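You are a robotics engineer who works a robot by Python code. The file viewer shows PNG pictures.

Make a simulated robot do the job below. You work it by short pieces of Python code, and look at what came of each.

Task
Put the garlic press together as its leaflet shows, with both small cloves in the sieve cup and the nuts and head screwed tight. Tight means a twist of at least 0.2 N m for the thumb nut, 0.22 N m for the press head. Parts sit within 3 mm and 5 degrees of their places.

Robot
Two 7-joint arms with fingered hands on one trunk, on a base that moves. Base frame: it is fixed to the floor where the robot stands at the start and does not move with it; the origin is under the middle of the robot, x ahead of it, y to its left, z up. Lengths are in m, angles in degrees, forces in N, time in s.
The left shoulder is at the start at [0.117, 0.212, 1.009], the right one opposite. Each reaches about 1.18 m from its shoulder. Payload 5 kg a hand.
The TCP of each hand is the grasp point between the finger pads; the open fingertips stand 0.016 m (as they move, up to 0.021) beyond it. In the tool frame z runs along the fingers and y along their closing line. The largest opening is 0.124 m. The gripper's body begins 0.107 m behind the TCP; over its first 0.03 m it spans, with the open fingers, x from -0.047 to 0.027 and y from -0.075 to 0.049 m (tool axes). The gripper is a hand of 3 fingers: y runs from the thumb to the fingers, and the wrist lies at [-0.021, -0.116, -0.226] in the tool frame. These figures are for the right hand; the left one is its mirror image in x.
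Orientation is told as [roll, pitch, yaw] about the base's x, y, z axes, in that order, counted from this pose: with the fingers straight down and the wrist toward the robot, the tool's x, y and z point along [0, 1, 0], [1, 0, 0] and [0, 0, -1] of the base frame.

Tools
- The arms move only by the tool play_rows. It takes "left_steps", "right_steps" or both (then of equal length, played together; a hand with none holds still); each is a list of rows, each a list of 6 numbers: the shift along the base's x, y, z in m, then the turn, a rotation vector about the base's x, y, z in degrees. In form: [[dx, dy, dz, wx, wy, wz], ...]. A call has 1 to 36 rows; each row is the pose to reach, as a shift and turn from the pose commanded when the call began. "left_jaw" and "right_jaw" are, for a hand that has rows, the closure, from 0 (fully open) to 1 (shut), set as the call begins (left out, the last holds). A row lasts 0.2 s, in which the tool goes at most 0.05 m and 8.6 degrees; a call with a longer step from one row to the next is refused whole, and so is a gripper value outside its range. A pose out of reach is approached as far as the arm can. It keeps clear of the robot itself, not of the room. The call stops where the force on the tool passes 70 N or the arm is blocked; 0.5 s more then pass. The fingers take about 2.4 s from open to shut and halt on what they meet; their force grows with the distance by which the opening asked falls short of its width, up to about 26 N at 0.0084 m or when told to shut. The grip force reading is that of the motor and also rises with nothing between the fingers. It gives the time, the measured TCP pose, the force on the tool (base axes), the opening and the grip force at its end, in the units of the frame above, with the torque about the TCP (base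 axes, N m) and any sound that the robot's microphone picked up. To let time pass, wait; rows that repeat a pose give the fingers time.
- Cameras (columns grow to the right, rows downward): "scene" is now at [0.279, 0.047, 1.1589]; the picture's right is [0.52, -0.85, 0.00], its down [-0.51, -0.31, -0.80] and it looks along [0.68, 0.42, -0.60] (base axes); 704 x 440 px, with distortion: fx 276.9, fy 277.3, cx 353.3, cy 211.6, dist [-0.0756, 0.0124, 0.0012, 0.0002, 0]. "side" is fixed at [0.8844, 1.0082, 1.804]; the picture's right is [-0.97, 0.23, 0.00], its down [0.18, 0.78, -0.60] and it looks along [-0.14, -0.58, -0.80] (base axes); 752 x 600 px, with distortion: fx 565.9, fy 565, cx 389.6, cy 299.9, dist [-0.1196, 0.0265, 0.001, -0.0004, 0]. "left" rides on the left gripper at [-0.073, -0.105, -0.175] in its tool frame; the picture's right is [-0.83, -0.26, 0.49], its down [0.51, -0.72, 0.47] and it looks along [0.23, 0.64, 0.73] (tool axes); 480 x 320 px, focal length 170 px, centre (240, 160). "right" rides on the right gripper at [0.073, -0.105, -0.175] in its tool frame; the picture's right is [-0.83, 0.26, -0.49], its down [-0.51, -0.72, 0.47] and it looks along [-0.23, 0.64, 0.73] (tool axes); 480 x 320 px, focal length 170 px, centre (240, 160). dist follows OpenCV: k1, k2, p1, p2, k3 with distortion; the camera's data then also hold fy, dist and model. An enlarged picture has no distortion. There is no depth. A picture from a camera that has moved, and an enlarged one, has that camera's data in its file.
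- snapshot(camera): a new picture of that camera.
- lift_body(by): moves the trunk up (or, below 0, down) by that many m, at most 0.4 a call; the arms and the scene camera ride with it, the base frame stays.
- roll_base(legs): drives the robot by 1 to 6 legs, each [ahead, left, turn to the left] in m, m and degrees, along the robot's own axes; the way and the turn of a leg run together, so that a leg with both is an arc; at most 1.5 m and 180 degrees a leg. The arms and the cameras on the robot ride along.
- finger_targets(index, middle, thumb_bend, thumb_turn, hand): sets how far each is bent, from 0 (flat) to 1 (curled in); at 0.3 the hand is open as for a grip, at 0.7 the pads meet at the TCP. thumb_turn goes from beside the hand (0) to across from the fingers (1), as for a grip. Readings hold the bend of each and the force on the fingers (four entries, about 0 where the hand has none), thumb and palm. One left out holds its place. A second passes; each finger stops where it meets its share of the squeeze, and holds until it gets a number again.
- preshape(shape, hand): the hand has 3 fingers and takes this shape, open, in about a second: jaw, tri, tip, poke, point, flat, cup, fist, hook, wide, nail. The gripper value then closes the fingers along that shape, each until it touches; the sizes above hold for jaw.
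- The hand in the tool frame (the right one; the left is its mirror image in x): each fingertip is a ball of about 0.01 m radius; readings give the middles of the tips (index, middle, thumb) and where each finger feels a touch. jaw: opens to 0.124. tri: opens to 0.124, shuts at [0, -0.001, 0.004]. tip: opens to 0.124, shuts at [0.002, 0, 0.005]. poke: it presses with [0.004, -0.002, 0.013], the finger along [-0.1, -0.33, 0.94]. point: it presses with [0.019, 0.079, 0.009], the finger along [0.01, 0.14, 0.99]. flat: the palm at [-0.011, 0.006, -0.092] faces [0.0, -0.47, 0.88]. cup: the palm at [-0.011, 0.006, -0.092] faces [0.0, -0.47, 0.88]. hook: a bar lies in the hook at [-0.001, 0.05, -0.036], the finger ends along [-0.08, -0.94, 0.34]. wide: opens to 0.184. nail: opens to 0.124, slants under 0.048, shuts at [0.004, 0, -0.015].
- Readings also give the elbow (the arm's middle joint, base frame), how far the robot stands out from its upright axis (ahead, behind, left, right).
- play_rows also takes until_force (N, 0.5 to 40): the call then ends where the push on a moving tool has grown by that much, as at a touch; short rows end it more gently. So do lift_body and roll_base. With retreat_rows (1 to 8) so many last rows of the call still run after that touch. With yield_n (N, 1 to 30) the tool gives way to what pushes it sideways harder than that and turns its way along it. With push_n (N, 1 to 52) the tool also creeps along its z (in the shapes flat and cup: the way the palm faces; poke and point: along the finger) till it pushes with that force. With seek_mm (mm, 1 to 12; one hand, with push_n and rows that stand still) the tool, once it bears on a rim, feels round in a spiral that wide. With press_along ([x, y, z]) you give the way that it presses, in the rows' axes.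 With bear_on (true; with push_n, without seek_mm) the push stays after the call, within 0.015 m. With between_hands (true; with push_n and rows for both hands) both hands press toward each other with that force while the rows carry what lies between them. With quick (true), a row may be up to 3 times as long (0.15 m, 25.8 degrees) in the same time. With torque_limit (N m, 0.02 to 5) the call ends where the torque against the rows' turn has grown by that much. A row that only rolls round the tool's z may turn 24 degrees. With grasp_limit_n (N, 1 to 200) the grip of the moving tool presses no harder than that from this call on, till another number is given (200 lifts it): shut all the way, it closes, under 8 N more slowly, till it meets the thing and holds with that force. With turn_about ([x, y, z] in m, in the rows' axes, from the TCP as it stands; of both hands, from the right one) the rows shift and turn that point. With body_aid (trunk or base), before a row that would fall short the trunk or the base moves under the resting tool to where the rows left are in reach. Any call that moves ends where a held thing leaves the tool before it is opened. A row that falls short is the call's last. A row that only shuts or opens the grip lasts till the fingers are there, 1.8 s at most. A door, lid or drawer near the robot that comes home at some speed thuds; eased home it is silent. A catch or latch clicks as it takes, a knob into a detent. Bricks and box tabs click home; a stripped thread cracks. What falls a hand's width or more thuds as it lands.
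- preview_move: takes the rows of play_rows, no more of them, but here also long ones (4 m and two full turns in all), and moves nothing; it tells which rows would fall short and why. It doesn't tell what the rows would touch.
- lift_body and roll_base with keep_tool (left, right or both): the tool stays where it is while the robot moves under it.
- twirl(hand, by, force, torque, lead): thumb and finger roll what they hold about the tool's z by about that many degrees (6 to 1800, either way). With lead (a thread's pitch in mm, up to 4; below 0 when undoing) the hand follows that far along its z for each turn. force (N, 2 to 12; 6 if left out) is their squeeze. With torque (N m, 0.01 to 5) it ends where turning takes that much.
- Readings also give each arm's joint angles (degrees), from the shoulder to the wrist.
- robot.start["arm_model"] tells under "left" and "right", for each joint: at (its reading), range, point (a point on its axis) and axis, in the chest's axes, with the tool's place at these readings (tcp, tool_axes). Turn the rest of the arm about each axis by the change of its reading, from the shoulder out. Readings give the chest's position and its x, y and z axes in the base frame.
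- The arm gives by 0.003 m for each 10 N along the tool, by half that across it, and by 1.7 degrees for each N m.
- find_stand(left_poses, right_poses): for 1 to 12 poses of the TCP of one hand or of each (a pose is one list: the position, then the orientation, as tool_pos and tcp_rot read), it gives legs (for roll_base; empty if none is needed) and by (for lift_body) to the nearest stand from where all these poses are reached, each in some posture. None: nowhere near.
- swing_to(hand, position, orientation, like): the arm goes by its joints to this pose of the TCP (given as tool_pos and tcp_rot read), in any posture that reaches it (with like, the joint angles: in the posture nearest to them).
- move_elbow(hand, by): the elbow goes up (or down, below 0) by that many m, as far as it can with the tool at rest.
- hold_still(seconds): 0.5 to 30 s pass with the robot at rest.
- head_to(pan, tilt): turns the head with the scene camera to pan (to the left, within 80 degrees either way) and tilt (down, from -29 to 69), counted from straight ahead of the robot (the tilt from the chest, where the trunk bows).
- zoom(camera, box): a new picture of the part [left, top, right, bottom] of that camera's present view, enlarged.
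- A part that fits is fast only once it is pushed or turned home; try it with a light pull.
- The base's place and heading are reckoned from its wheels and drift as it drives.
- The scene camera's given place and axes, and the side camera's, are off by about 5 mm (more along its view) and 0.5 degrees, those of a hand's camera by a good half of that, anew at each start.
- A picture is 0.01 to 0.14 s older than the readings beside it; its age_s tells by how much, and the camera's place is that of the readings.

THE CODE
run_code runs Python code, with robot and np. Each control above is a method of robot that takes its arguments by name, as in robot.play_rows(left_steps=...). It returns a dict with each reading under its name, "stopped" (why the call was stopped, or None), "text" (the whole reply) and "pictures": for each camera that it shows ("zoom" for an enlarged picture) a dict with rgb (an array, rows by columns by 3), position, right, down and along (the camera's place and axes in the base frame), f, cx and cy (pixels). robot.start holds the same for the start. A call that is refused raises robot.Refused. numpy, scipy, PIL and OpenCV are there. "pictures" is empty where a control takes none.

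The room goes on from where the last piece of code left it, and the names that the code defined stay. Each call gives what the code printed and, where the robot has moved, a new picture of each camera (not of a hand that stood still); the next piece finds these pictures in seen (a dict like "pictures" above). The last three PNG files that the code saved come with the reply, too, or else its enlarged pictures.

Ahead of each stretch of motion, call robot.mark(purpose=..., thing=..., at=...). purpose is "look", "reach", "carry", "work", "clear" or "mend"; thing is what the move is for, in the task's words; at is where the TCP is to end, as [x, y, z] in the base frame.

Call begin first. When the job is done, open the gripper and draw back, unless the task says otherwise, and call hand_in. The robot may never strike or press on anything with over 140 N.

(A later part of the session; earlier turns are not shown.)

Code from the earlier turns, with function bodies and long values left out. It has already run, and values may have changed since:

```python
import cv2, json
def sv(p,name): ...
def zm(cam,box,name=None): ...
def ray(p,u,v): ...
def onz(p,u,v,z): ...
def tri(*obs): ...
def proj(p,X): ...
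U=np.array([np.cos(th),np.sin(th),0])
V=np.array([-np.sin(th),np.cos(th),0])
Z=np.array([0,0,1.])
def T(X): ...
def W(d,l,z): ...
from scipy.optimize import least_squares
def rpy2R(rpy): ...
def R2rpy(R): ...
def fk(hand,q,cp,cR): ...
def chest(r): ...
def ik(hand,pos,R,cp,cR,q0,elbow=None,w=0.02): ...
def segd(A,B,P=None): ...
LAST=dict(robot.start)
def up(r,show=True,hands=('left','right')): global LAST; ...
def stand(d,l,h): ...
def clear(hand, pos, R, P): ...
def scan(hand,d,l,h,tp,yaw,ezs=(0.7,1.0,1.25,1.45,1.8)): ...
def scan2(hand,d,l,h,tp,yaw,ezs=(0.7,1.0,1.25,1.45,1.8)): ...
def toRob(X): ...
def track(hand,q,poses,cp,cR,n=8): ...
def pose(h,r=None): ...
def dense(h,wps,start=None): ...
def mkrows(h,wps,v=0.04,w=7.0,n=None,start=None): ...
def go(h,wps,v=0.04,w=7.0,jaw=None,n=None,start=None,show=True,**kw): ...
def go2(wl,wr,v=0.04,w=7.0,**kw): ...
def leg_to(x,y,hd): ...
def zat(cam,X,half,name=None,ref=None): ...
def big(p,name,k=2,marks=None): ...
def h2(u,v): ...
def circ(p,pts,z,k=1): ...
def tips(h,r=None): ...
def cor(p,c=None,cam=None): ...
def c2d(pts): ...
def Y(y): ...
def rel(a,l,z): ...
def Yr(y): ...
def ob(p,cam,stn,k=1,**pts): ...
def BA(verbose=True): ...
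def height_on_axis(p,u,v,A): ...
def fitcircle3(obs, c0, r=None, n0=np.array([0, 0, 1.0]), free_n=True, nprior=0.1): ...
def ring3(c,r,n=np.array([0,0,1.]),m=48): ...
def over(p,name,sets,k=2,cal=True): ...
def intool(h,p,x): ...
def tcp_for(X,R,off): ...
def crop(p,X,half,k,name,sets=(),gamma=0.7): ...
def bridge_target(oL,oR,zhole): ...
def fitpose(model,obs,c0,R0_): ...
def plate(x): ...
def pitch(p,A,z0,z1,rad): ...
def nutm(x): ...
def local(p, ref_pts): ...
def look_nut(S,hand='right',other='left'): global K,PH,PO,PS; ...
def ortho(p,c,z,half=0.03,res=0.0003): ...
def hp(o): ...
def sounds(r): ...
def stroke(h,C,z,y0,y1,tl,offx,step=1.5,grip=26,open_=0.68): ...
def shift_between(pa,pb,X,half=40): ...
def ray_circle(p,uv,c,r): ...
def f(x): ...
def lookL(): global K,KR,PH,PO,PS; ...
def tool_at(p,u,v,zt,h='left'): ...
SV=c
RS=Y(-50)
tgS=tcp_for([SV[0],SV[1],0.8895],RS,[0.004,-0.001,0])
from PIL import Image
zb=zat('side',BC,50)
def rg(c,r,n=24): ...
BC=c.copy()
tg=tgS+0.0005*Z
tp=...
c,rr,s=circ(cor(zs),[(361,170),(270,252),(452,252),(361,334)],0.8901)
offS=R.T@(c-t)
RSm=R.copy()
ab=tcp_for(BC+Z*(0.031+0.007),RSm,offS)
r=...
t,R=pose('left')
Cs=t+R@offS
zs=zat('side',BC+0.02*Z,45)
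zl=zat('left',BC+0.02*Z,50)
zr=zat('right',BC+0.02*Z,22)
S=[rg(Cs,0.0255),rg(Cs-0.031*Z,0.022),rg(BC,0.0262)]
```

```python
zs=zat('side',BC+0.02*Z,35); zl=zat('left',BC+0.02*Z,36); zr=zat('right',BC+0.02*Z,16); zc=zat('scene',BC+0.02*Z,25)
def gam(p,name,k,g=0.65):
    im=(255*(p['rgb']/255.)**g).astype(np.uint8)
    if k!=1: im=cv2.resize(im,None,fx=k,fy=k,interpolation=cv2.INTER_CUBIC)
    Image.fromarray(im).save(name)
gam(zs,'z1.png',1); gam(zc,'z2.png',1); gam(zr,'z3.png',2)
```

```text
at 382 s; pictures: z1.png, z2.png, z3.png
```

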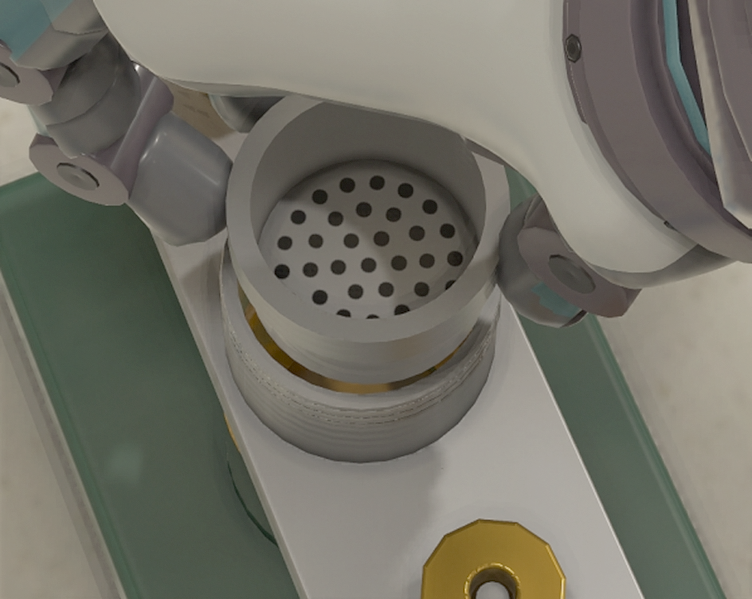

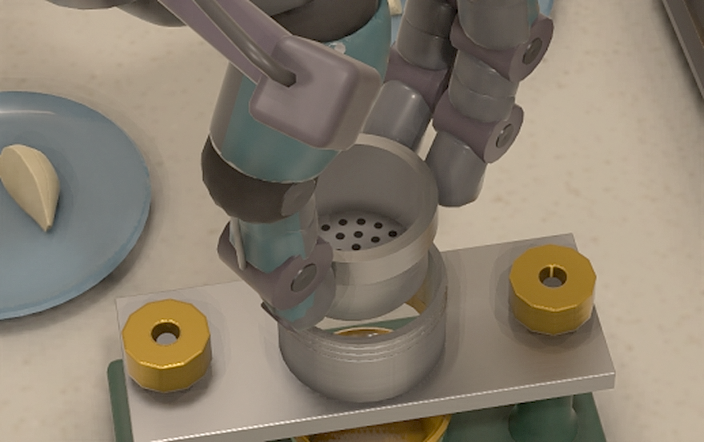

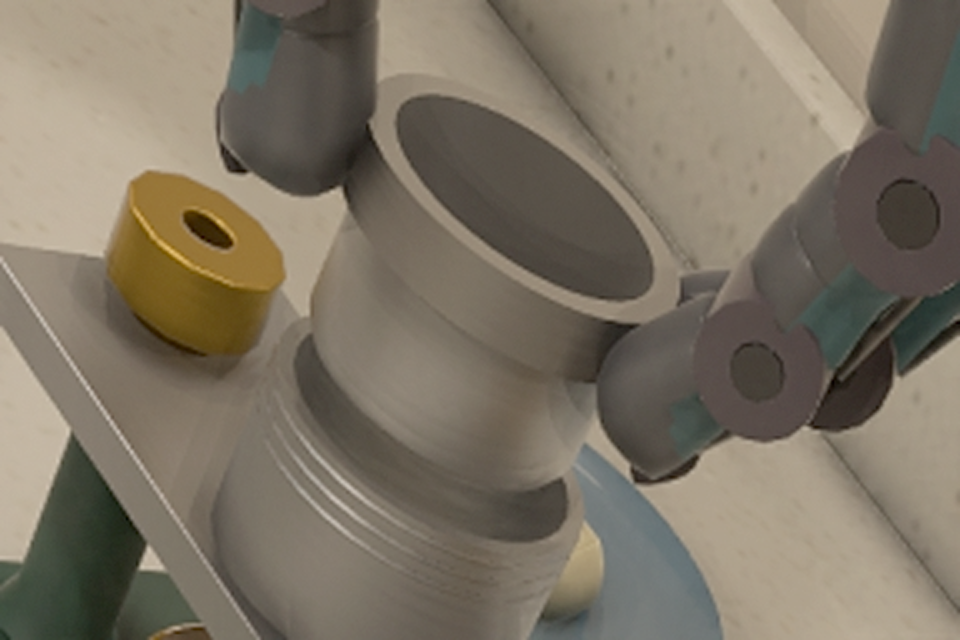

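```python
NL=onz(cor(zb),455,472,0.954); NR=onz(cor(zb),283,74,0.954); print(T(NL),T(NR),T((NL+NR)/2),np.linalg.norm(NL-NR))
qs=cor(zs); qc,dc=local(zc,[(NL,(165,333)),(NR,(553,275))]); qr,dr=local(zr,[(NL,(209/2,228/2))]); print(dc,dr)
def fitc(obs,c0,nprior=0.1):
    # obs: (picture, points, k, radius, depth below the top along the axis)
    rays=[(ray(p,u/k,v/k),rr,dz) for p,pts,k,rr,dz in obs for u,v in pts]
    def f(x):
        c=c0+x[:3]*1e-3; n=np.array([x[3]*.01,x[4]*.01,1]); n/=np.linalg.norm(n); e=[]
        for (o,d),rr,dz in rays:
            cc=c-n*dz; P=o+d*((cc-o)@n/(d@n)); rad=P-cc; L=np.linalg.norm(rad); tg=np.cross(n,rad/L); m=np.cross(tg,d); m/=np.linalg.norm(m)
            e.append((L-rr)*abs(m@rad/L))
        return np.array(e+[x[3]*0.01/nprior*3e-4,x[4]*0.01/nprior*3e-4])*1e3
    s=least_squares(f,np.zeros(5)); x=s.x; n=np.array([x[3]*.01,x[4]*.01,1]); n/=np.linalg.norm(n)
    return c0+x[:3]*1e-3,n,s.fun.round(2)
obs=[(qs,[(226,212),(366,343),(506,205)],1,0.0253,0),(qs,[(250,205),(366,320),(486,205)],1,0.0211,0),
     (qr,[(398,125),(430,95),(652,262),(615,299)],2,0.0211,0),(qr,[(410,73),(678,275),(630,322)],2,0.0253,0),
     (qc,[(438,197),(365,260),(368,134)],1,0.0253,0),(qc,[(425,197),(365,250),(366,144)],1,0.0211,0)]
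c,n,e=fitc(obs,Cs); print(T(c),(n@U*57.3,n@V*57.3),e, 'bottom',T(c-0.031*n),'barrel',T(BC))
S=[ring3(c,0.0253,n),ring3(c,0.0211,n),ring3(c-0.031*n,0.022,n),ring3(BC,0.0262),ring3(BC,0.023),ring3(c-0.011*n,0.0253,n)]
def ov(q,name,S,k,g=0.65):
    q=dict(q); q['rgb']=(255*(q['rgb']/255.)**g).astype(np.uint8); over(q,name,S,k=k,cal=False)
ov(qs,'z1.png',S,1); ov(qc,'z2.png',S,1); ov(qr,'z3.png',S,2)
```

```text
[0.2869 0.7283 0.954 ] [0.2819 0.6078 0.954 ] [0.2844 0.6681 0.954 ] 0.12061639436461707
[ 0.7088 -0.7508] [ 4.6158 -3.7107]
[0.2856 0.6702 1.0028] (np.float64(1.1008899096261449), np.float64(0.28522764514919496)) [ 0.11  0.28 -0.52 -0.01  0.29  0.1  -0.13  0.12 -0.35 -0.35  0.31 -0.13 -0.03  0.21  0.05  0.11  0.62  0.41  0.13  0.05  0.03] bottom [0.285  0.6701 0.9718] barrel [0.2849 0.6675 0.9653]
at 382 s; pictures: z1.png, z2.png, z3.png
```

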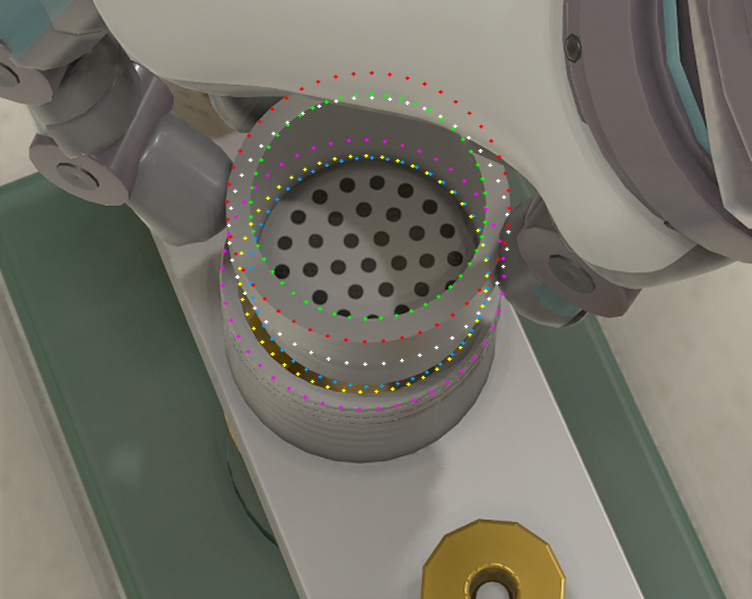

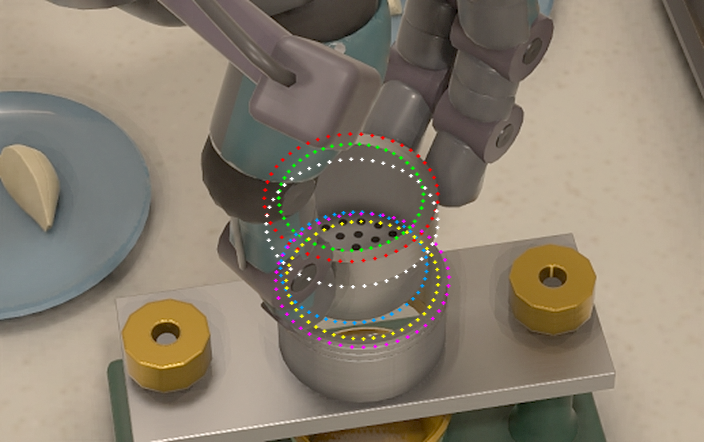

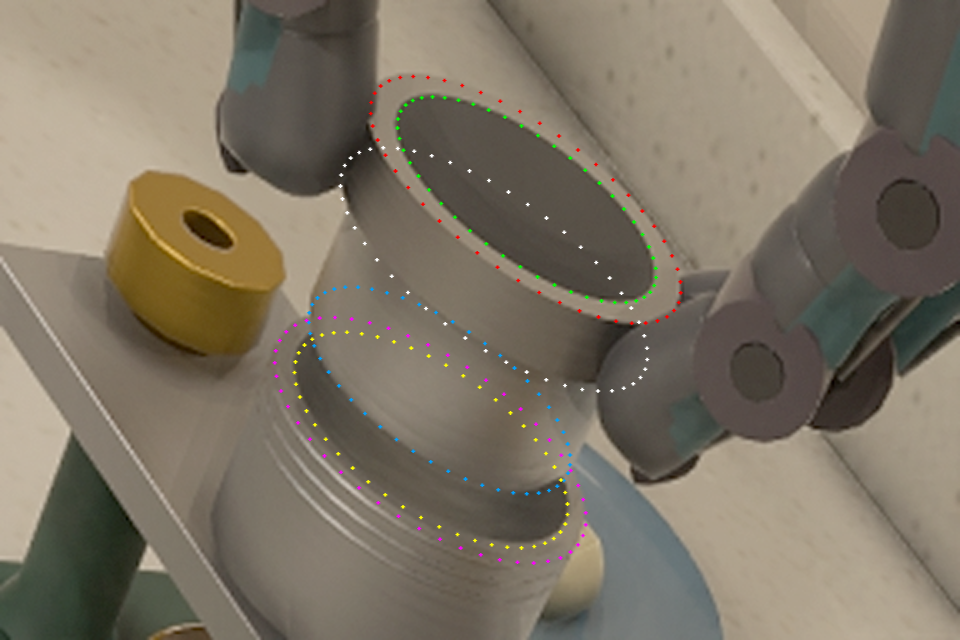

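```python
t,R=pose('left'); offS=R.T@(c-t)
d=-0.0004*U-0.0024*V
rows=[list(d*0.7-0.001*Z)+[0,0,0],list(d-0.003*Z)+[0,0,0]]+[list(d-z*Z)+[0,0,0] for z in np.arange(0.005,0.0311,0.002)]
r=up(robot.play_rows(left_steps=rows,until_force=3),hands=('left',))
t,R=pose('left'); Cs=t+R@offS; print('cup top',T(Cs)); print(sounds(r))
zs=zat('side',BC+0.02*Z,35); zr=zat('right',BC+0.02*Z,16); zc=zat('scene',BC+0.02*Z,25)
gam(zs,'z1.png',1); gam(zc,'z2.png',1); gam(zr,'z3.png',2)
```

```text
t 384.5 stopped: stopped in row 8 (left hand): the force on the tool changed by as much as was asked; the commanded pose now lies on the row's line, as far along as the tool got
  left pos [0.7986, 0.6804, 0.9937] T [0.2797 0.6619 0.9937] rot [-0.1, 0.1, -38.7] F [0.7, -0.3, -0.3] M [-0.02, 0.04, -0.04] w 0.0412 gf 9.5
    q [91.5, 38.5, -101.4, 114.9, 49.8, -51.2, 50.8] elbowT [0.1735 1.1951 1.3173]
cup top [0.2844 0.6686 0.9929]
[]
at 384 s; pictures: scene, left, side, z1.png, z2.png, z3.png
```

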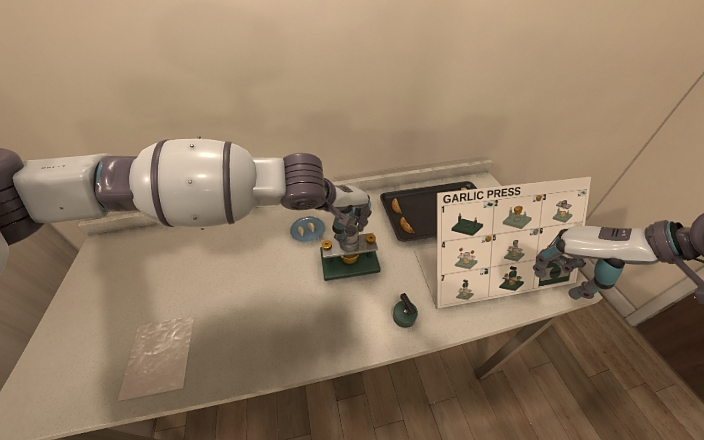

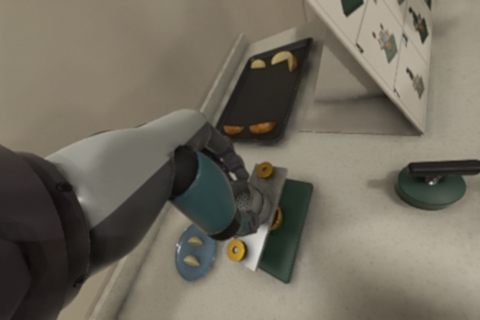

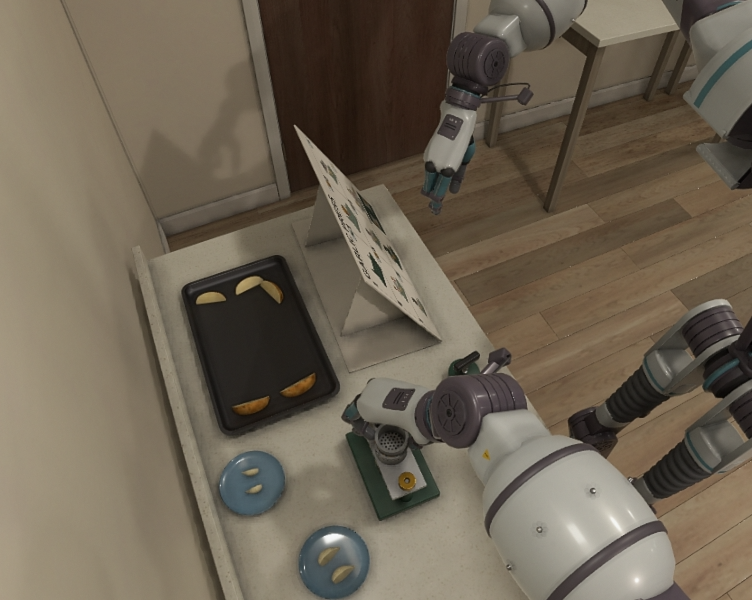

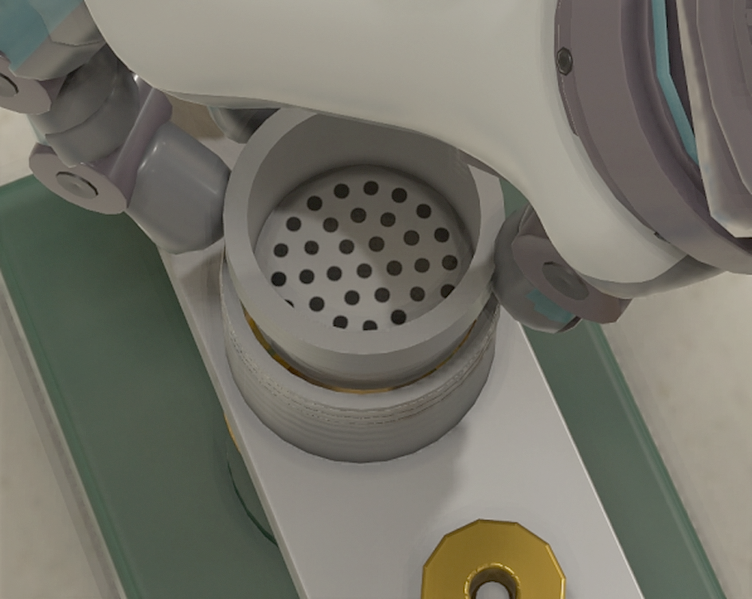

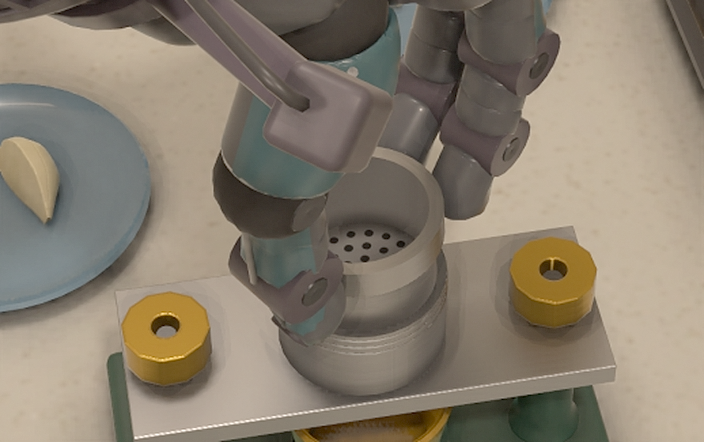

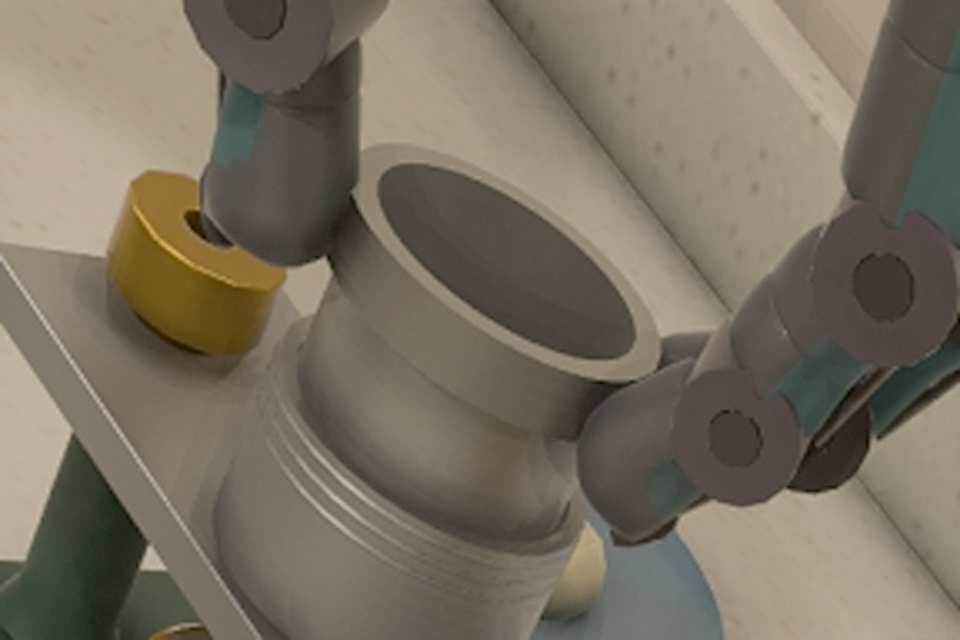

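```python
qs=cor(zs); qc,dc=local(zc,[(NL,(165,325)),(NR,(553,268))]); qr=dict(cor(zr)); qr['cx']+=dr[0]; qr['cy']+=dr[1]; print(dc)
obs=[(qs,[(223,222),(363,354),(503,215)],1,0.0253,0),(qs,[(247,215),(363,331),(481,215)],1,0.0211,0),
     (qr,[(378,192),(410,163),(636,325),(600,359)],2,0.0211,0),(qr,[(392,143),(660,338),(612,381)],2,0.0253,0),
     (qc,[(444,212),(372,275),(385,150)],1,0.0253,0),(qc,[(431,212),(372,262),(385,160)],1,0.0211,0)]
c,n,e=fitc(obs,Cs); print(T(c),(n@U*57.3,n@V*57.3),e, 'bottom',T(c-0.031*n),'barrel',T(BC))
S=[ring3(c,0.0253,n),ring3(c,0.0211,n),ring3(c-0.031*n,0.022,n),ring3(BC,0.0262),ring3(BC,0.023),ring3(c-0.010*n,0.0253,n)]
ov(qs,'z1.png',S,1); ov(qc,'z2.png',S,1); ov(qr,'z3.png',S,2)
print(LAST['left_fingertips'],LAST['left_touch'],LAST['left_finger forces'])
```

```text
[ 0.2433 -0.9224]
[0.2852 0.6686 0.9937] (np.float64(0.7758308213893063), np.float64(1.5008185683209685)) [ 0.44  0.27 -0.36  0.29  0.26 -0.14 -0.    0.28  0.09 -0.54  0.32 -0.02 -0.24  0.37  0.54 -0.5   0.76  0.09 -0.21  0.02  0.09] bottom [0.2848 0.6678 0.9627] barrel [0.2849 0.6675 0.9653]
[[-0.0094, 0.0265, 0.0053], [0.0159, 0.0302, 0.005], [0.0003, -0.0355, 0.0044]] [[-0.0051, 0.0214, 0.0049], [0.0147, 0.023, 0.0049], [-0.0005, -0.0265, 0.0041]] [5.1, 5.0, 0.1, 0.1, 9.0, 0.0]
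at 384 s; pictures: z1.png, z2.png, z3.png
```

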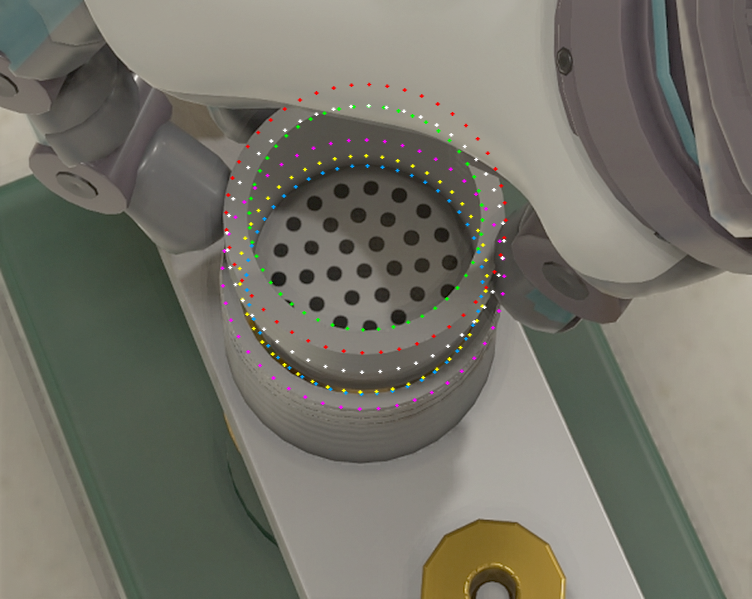

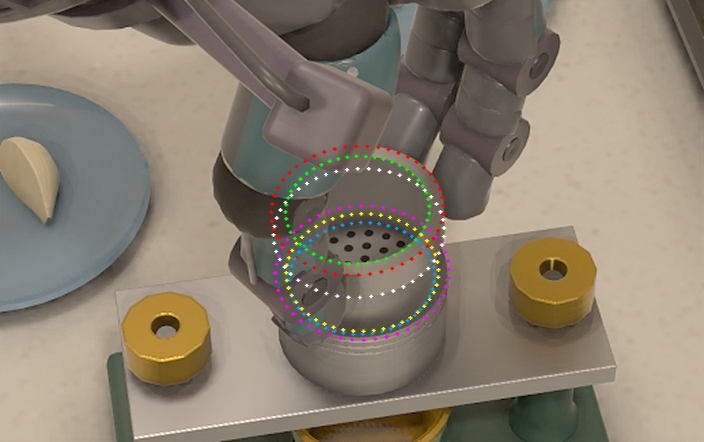

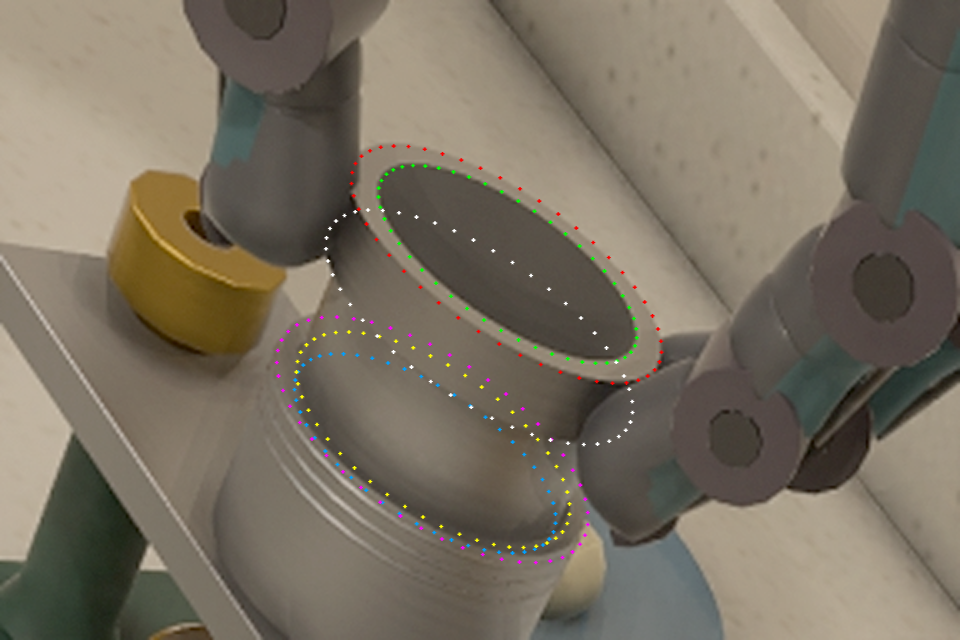

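```python
t,R=pose('left'); offS=R.T@(c-t)
d=-0.0005*V
rows=[list(d*min(1,z/0.01)-z*Z)+[0,0,0] for z in np.arange(0.002,0.0225,0.002)]
r=up(robot.play_rows(left_steps=rows,until_force=4),hands=('left',))
t,R=pose('left'); Cs=t+R@offS; print('cup top',T(Cs)); print(sounds(r))
zs=zat('side',BC+0.01*Z,35); zr=zat('right',BC+0.01*Z,16); zc=zat('scene',BC+0.01*Z,25)
gam(zs,'z1.png',1); gam(zc,'z2.png',1); gam(zr,'z3.png',2)
```

```text
t 387.4 stopped: stopped in row 11 (left hand): the force on the tool changed by as much as was asked; the commanded pose now lies on the row's line, as far along as the tool got
  left pos [0.8005, 0.6802, 0.977] T [0.2815 0.6614 0.977 ] rot [-0.1, 0.1, -38.7] F [-1.6, -0.6, 0.6] M [0.01, 0.02, 0.0] w 0.0393 gf 8.6
    q [89.6, 38.2, -101.5, 114.1, 47.9, -50.6, 51.1] elbowT [0.1722 1.1907 1.3078]
cup top [0.287 0.668 0.977]
[]
at 387 s; pictures: scene, left, side, z1.png, z2.png, z3.png
```

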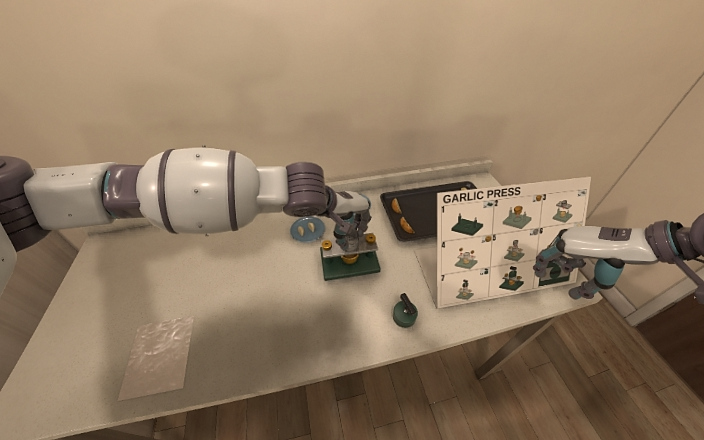

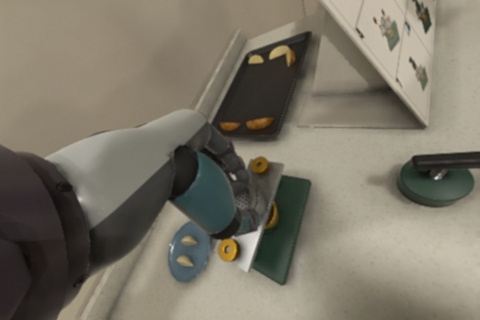

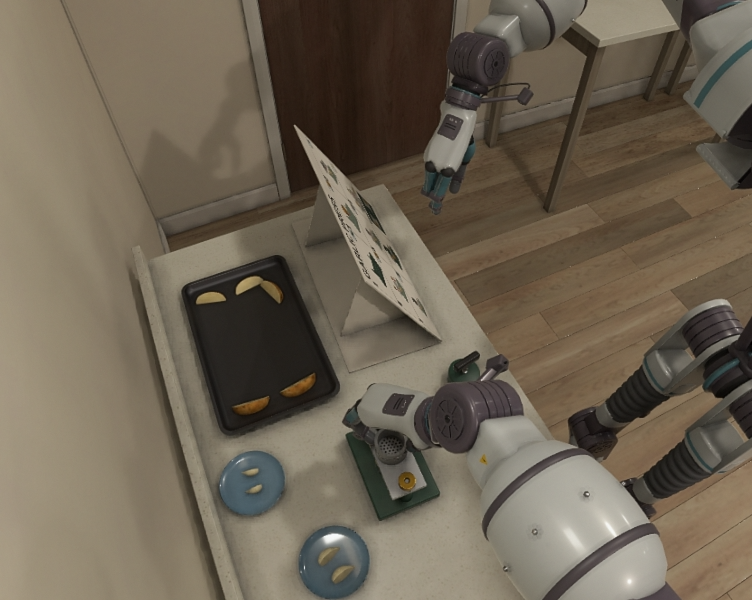

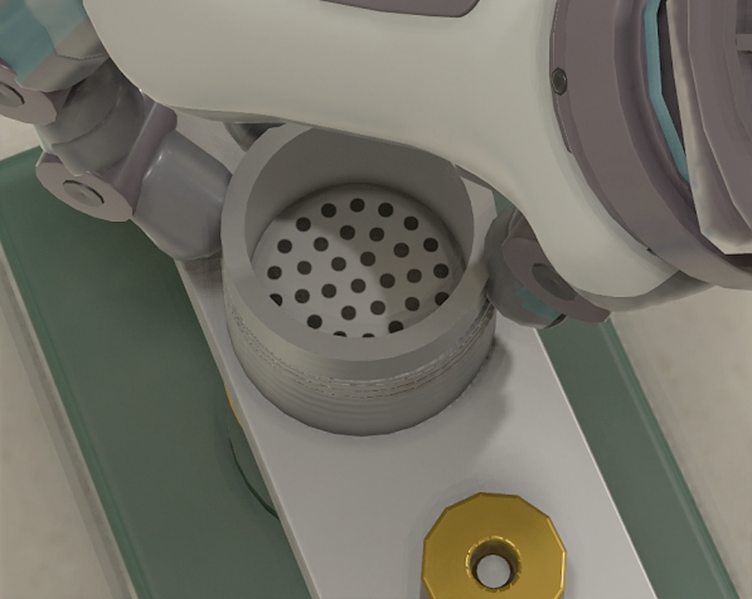

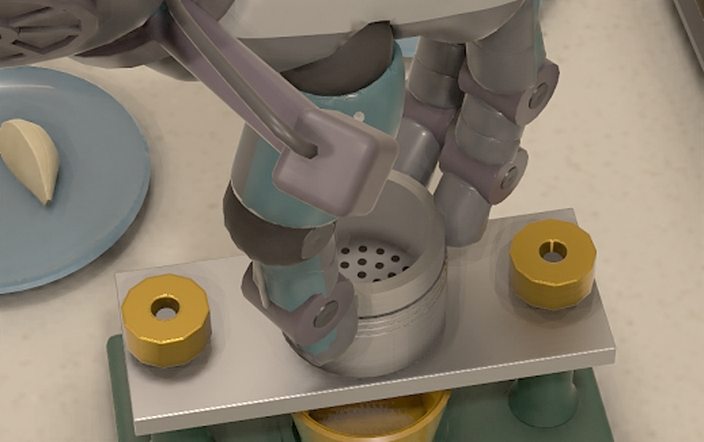

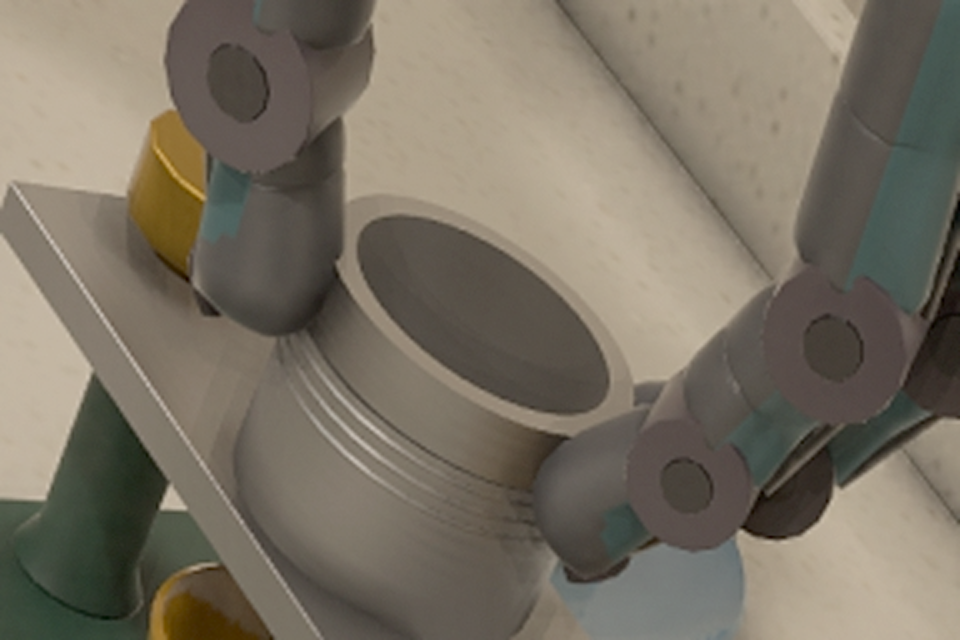

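```python
PL=W(0.508,0.597,0.868)
zs=zat('side',PL,38); zc=zat('scene',PL,22); zr=zat('right',PL,16)
gam(zs,'z1.png',1,0.8); gam(zc,'z2.png',1,0.8); gam(zr,'z3.png',2,0.8)
```

```text
at 387 s; pictures: z1.png, z2.png, z3.png
```

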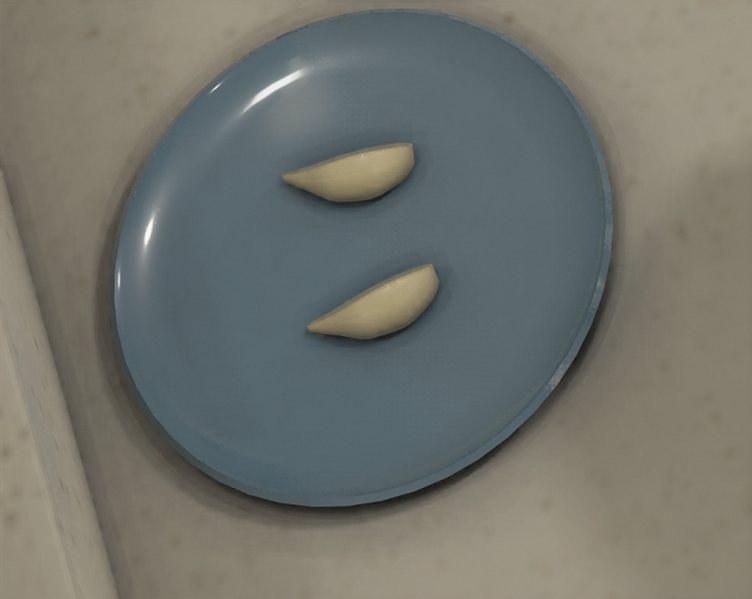

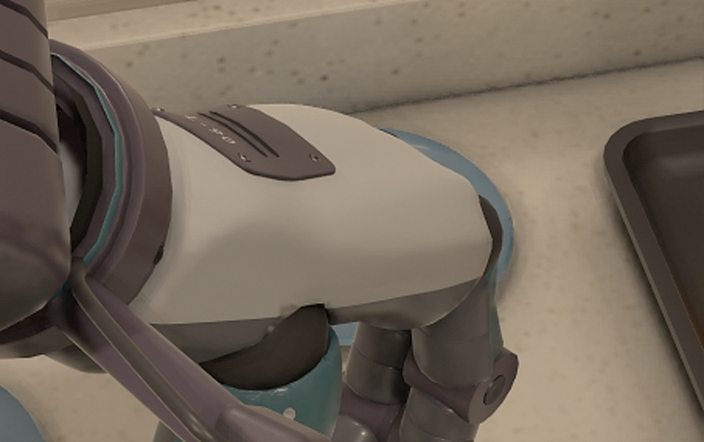

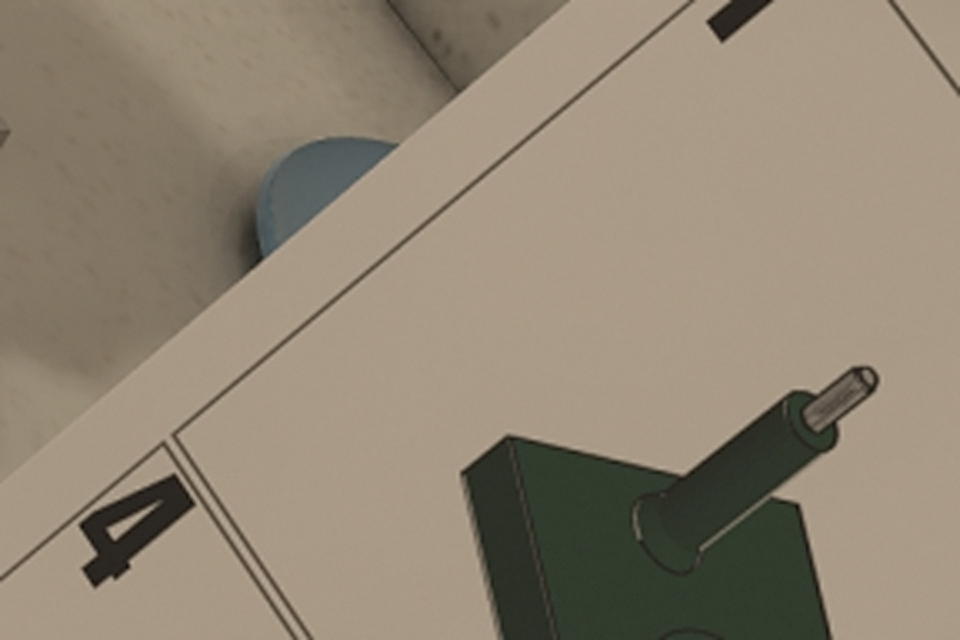

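```python
q=cor(zs)
for nm,pts in [('A',[(283,178),(413,152),(355,151),(355,202)]),('B',[(307,328),(435,273),(372,288),(378,337)])]:
    for z in (0.868,0.872):
        P=[T(onz(q,u,v,z)) for u,v in pts]; d=P[0]-P[1]; print(nm,z,P,'len',np.linalg.norm(d).round(4),'ang',np.degrees(np.arctan2(d[1],d[0])).round(1))
print(circ(q,[(400,9),(612,210),(320,506),(114,280),(200,100),(560,385),(160,430),(550,70)],0.872), T(circ(q,[(400,9),(612,210),(320,506),(114,280),(200,100),(560,385),(160,430),(550,70)],0.872)[0]))
print(T(np.array(q['position'])))
cp,cR=chest(LAST); qq=np.array(LAST['left_joint angles'])
for yw in (-60,-75,-90,-103):
    print(yw); track('left',qq,[(W(0.2815,0.6614,1.02),Y(-50)),(W(0.44,0.61,1.0),Y((yw-50)/2)),(W(0.507,0.582,0.92),Y(yw)),(W(0.507,0.582,0.865),Y(yw))],cp,cR)
print(robot.start['arm_model']['left'])
```

```text
A 0.868 [array([0.5226, 0.576 , 0.868 ]), array([0.4941, 0.5825, 0.868 ]), array([0.506 , 0.5768, 0.868 ]), array([0.5093, 0.5881, 0.868 ])] len 0.0292 ang -12.8
A 0.872 [array([0.5222, 0.5777, 0.872 ]), array([0.4938, 0.5842, 0.872 ]), array([0.5057, 0.5785, 0.872 ]), array([0.509 , 0.5898, 0.872 ])] len 0.0291 ang -12.8
B 0.868 [array([0.527 , 0.6111, 0.868 ]), array([0.4976, 0.6111, 0.868 ]), array([0.5113, 0.6085, 0.868 ]), array([0.5132, 0.6195, 0.868 ])] len 0.0294 ang -0.1
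B 0.872 [array([0.5266, 0.6126, 0.872 ]), array([0.4973, 0.6127, 0.872 ]), array([0.511 , 0.6101, 0.872 ]), array([0.5129, 0.621 , 0.872 ])] len 0.0292 ang -0.1
(array([1.0363, 0.6661, 0.872 ]), np.float64(0.055207722187880115), np.float64(0.0003381206129882749)) [0.51   0.6013 0.872 ]
[0.436  0.9751 1.8024]
-60
  left [0.2815 0.6614 1.02  ] q [  93.   39. -100.  116.   52.  -53.   50.] E [0.17 1.2  1.33] err 0.000 clear 0.146
  left [0.44 0.61 1.  ] q [  93.   28. -100.   86.   73.  -42.   21.] E [0.2  1.11 1.32] err 0.000 clear 0.145
  left [0.507 0.582 0.92 ] q [ 85.  18. -97.  64.  86. -38.  -5.] E [0.21 1.03 1.26] err 0.000 clear 0.180
  left [0.507 0.582 0.865] q [ 81.  16. -97.  59.  87. -35.  -8.] E [0.2  1.01 1.23] err 0.000 clear 0.205
-75
  left [0.2815 0.6614 1.02  ] q [  93.   39. -100.  116.   52.  -53.   50.] E [0.17 1.2  1.33] err 0.000 clear 0.146
  left [0.44 0.61 1.  ] q [ 92.  27. -99.  84.  82. -41.   7.] E [0.2  1.11 1.32] err 0.000 clear 0.145
  left [0.507 0.582 0.92 ] q [ 83.  16. -90.  57. 100. -45. -34.] E [0.2  1.01 1.25] err 0.000 clear 0.198
  left [0.507 0.582 0.865] q [ 79.  14. -90.  51. 100. -43. -38.] E [0.19 1.   1.21] err 0.000 clear 0.238
-90
  left [0.2815 0.6614 1.02  ] q [  93.   39. -100.  116.   52.  -53.   50.] E [0.17 1.2  1.33] err 0.000 clear 0.146
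  left [0.44 0.61 1.  ] q [ 91.  27. -96.  81.  89. -42.  -8.] E [0.2  1.1  1.31] err 0.000 clear 0.145
  left [0.507 0.582 0.92 ] q [ 81.  12. -86.  47. 108. -55. -57.] E [0.2  0.98 1.24] err 0.000 clear 0.202
  left [0.507 0.582 0.865] q [ 78.   9. -85.  40. 109. -54. -63.] E [0.19 0.96 1.21] err 0.000 clear 0.261
-103
  left [0.2815 0.6614 1.02  ] q [  93.   39. -100.  116.   52.  -53.   50.] E [0.17 1.2  1.33] err 0.000 clear 0.146
  left [0.44 0.61 1.  ] q [ 90.  26. -94.  79.  95. -45. -19.] E [0.2 1.1 1.3] err 0.000 clear 0.145
  left [0.507 0.582 0.92 ] q [ 82.   7. -83.  35. 113. -66. -75.] E [0.2  0.93 1.24] err 0.000 clear 0.202
  left [0.507 0.582 0.865] q [ 79.   2. -82.  25. 113. -66. -83.] E [0.18 0.9  1.21] err 0.000 clear 0.261
{'at': [41.43, 86.69, 56.7, 112.17, 95.64, -110.52, 20.76], 'range': [[-66.0, 170.0], [-23.0, 147.0], [-147.0, 147.0], [2.0, 144.0], [-164.0, 164.0], [-115.0, 115.0], [-172.0, 172.0]], 'point': [[0.02, 0.1279, 0.0], [0.02, 0.2117, 0.0], [0.0255, 0.355, -0.0062], [0.0332, 0.6911, 0.0148], [0.0122, 0.678, 0.1585], [-0.0312, 0.5784, 0.4384], [0.0224, 0.5784, 0.426]], 'axis': [[0.0, -1.0, 0.0], [0.7498, 0.0, 0.6617], [-0.0383, -0.9983, 0.0433], [0.9893, -0.0317, 0.1422], [0.1446, 0.3319, -0.9322], [-0.0796, -0.9351, -0.3453], [-0.9744, 0.0, 0.2248]], 'slides': [False, False, False, False, False, False, False], 'tcp': [0.2024, 0.557, 0.3401], 'tool_axes': [[0.0, 1.0, 0.0], [0.766, 0.0, 0.6429], [0.6429, 0.0, -0.766]]}
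at 387 s; pictures: none, as the robot has not moved
```

```python
t,R=pose('left')
robot.mark(purpose='clear',thing='sieve cup',at=[float(x) for x in t+0.045*Z+0.02*U])
r=up(robot.play_rows(left_steps=[[0]*6]*2,left_jaw=0.45),hands=('left',))
if LAST['left_grip_width']>0.05:
    r=go('left',[(t+0.03*Z,R),(t+0.047*Z+0.025*U-0.008*V,Y(-55))],v=0.025)
    CA=W(0.506,0.584,0.870); RA=Y(-100)
    robot.mark(purpose='reach',thing='small clove',at=[float(x) for x in CA])
    r=up(robot.preshape(shape='nail',hand='left'),hands=('left',))
    print(LAST['left_fingertips'])
    r=go('left',[(W(0.42,0.615,1.0),Y(-76)),(W(0.498,0.586,0.94),Y(-97)),(W(0.506,0.584,0.905),RA)],jaw=0.80,w=5.5)
    print(LAST['left_fingertips'],LAST['left_bend'],T(tips('left')[0]),T(tips('left')[2]))
zs=zat('side',PL+0.01*Z,42); zl=zat('left',PL+0.015*Z,50); zc=zat('scene',PL+0.02*Z,25)
gam(zs,'z1.png',1,0.8); gam(zc,'z2.png',1,0.8); gam(zl,'z3.png',2,0.8)
```

```text
t 389.1 stopped: None
  left pos [0.8008, 0.6804, 0.9767] T [0.2819 0.6615 0.9767] rot [-0.1, 0.1, -38.7] F [0.3, -0.4, 0.1] M [-0.02, 0.02, 0.02] w 0.0677 gf 0.1
    q [89.6, 38.2, -101.5, 114.0, 47.9, -50.5, 51.1] elbowT [0.1722 1.1907 1.3078]
t 390.6 stopped: None
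  left pos [0.8247, 0.6787, 1.0227] T [0.305  0.6551 1.0227] rot [0.0, -0.1, -43.6] F [0.6, -0.2, 0.9] M [-0.02, -0.03, 0.0] w 0.0678 gf 0.0
    q [94.6, 37.9, -100.8, 111.3, 58.7, -47.9, 40.4] elbowT [0.1779 1.19   1.339 ]
t 391.5 stopped: None
  left pos [0.825, 0.6784, 1.0226] T [0.3052 0.6548 1.0226] rot [0.1, -0.1, -43.6] F [-0.4, -0.4, -0.1] M [-0.02, 0.01, -0.01] w 0.1175 gf 0.0
    q [94.5, 37.8, -100.8, 111.2, 58.5, -48.0, 40.5] elbowT [0.1773 1.1854 1.338 ]
[[0.0004, 0.0711, 0.0025], [0.0124, -0.0036, -0.0537], [0.0003, -0.0715, 0.0021]]
t 394.2 stopped: None
  left pos [1.0355, 0.6468, 0.906] T [0.5054 0.5826 0.906 ] rot [-0.1, -0.1, -89.0] F [0.2, 0.1, -0.2] M [0.01, 0.01, -0.03] w 0.0248 gf 0.2
    q [81.4, 7.5, -86.3, 36.9, 114.8, -62.4, -73.2] elbowT [0.1987 0.9442 1.236 ]
[[-0.0049, 0.023, -0.0133], [0.0124, -0.0042, -0.0561], [-0.003, -0.0228, -0.0153]] [0.72, 0.93, 0.5, 1.0] [0.4965 0.5608 0.9193] [0.5066 0.6055 0.9213]
at 394 s; pictures: scene, left, side, z1.png, z2.png, z3.png
```

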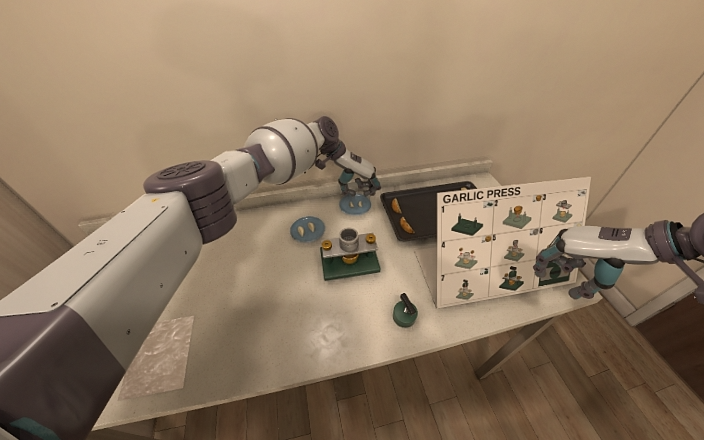

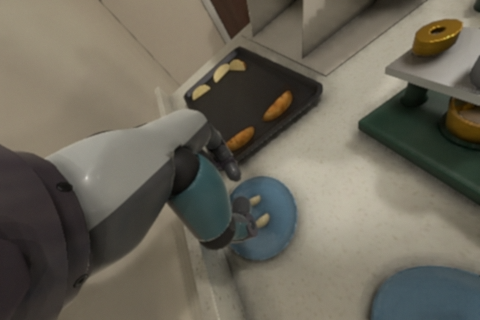

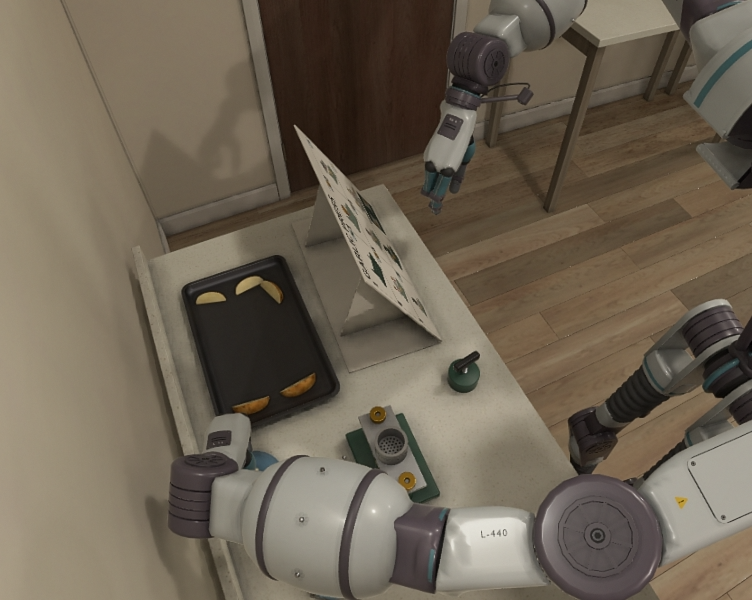

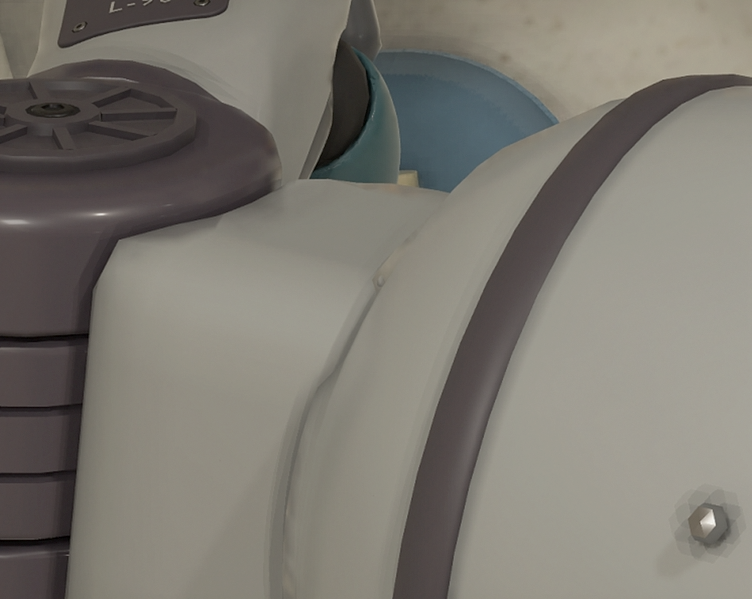

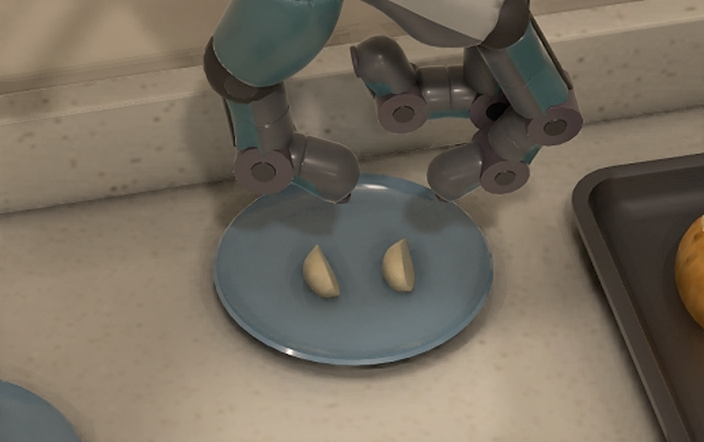

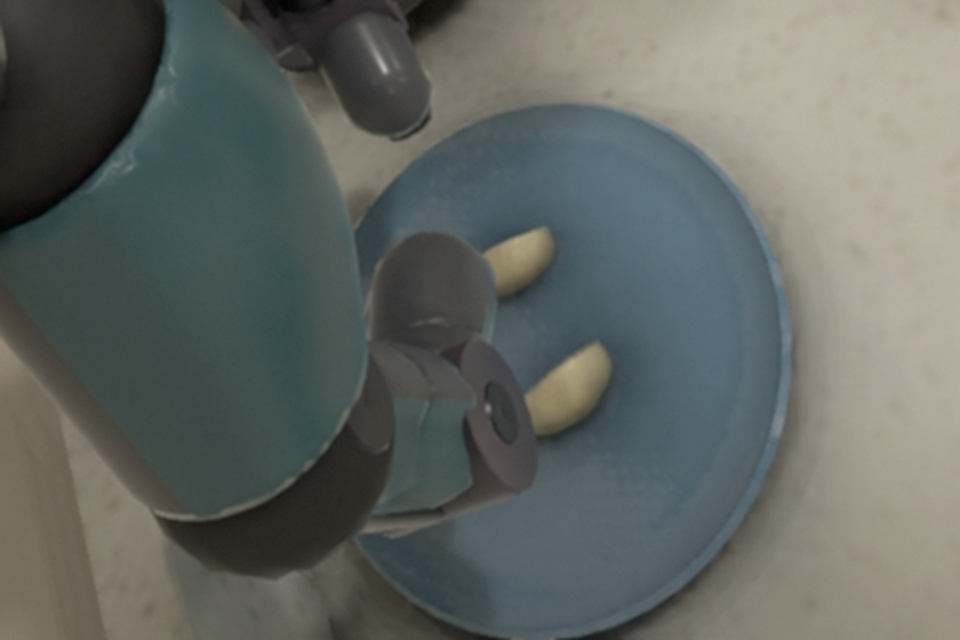

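```python
zc=zat('scene',PL+0.02*Z,25); t,R=pose('left')
qc=cor(zc)
def onx(q,u,v,x):
    o,d=ray(q,u,v); o=R.T@(o-t); d=R.T@d; return (o+d*(x-o[0])/d[0]).round(4)
for nm,u,v,x in [('thumb ball',333,167,-0.003),('thumb nail',346,203,-0.003),('thumb joint',263,170,-0.015),('thumb joint bottom',263,194,-0.015),('idx ball',452,172,-0.005),('idx nail',441,202,-0.005),('idx joint',504,176,-0.016),('idx joint bottom',504,194,-0.016)]:
    print(nm,onx(qc,u,v,x))
print(R[:,0]@U,T(np.array(qc['position'])))
zc2=zat('scene',PL,11); gam(zc2,'z1.png',1,0.8)
zl2=zat('left',PL,25); gam(zl2,'z2.png',2,0.8)
zc3=zat('scene',t+0.015*Z,16); gam(zc3,'z3.png',1,0.7)
```

```text
thumb ball [-0.003  -0.0246 -0.0177]
thumb nail [-0.003  -0.0196  0.0008]
thumb joint [-0.015  -0.0513 -0.0277]
thumb joint bottom [-0.015  -0.0516 -0.0157]
idx ball [-0.005   0.0208 -0.015 ]
idx nail [-0.005   0.017   0.0001]
idx joint [-0.016   0.0394 -0.0218]
idx joint bottom [-0.016   0.0398 -0.0127]
0.9838829947291726 [-0.178   0.7588  1.5309]
at 394 s; pictures: z1.png, z2.png, z3.png
```

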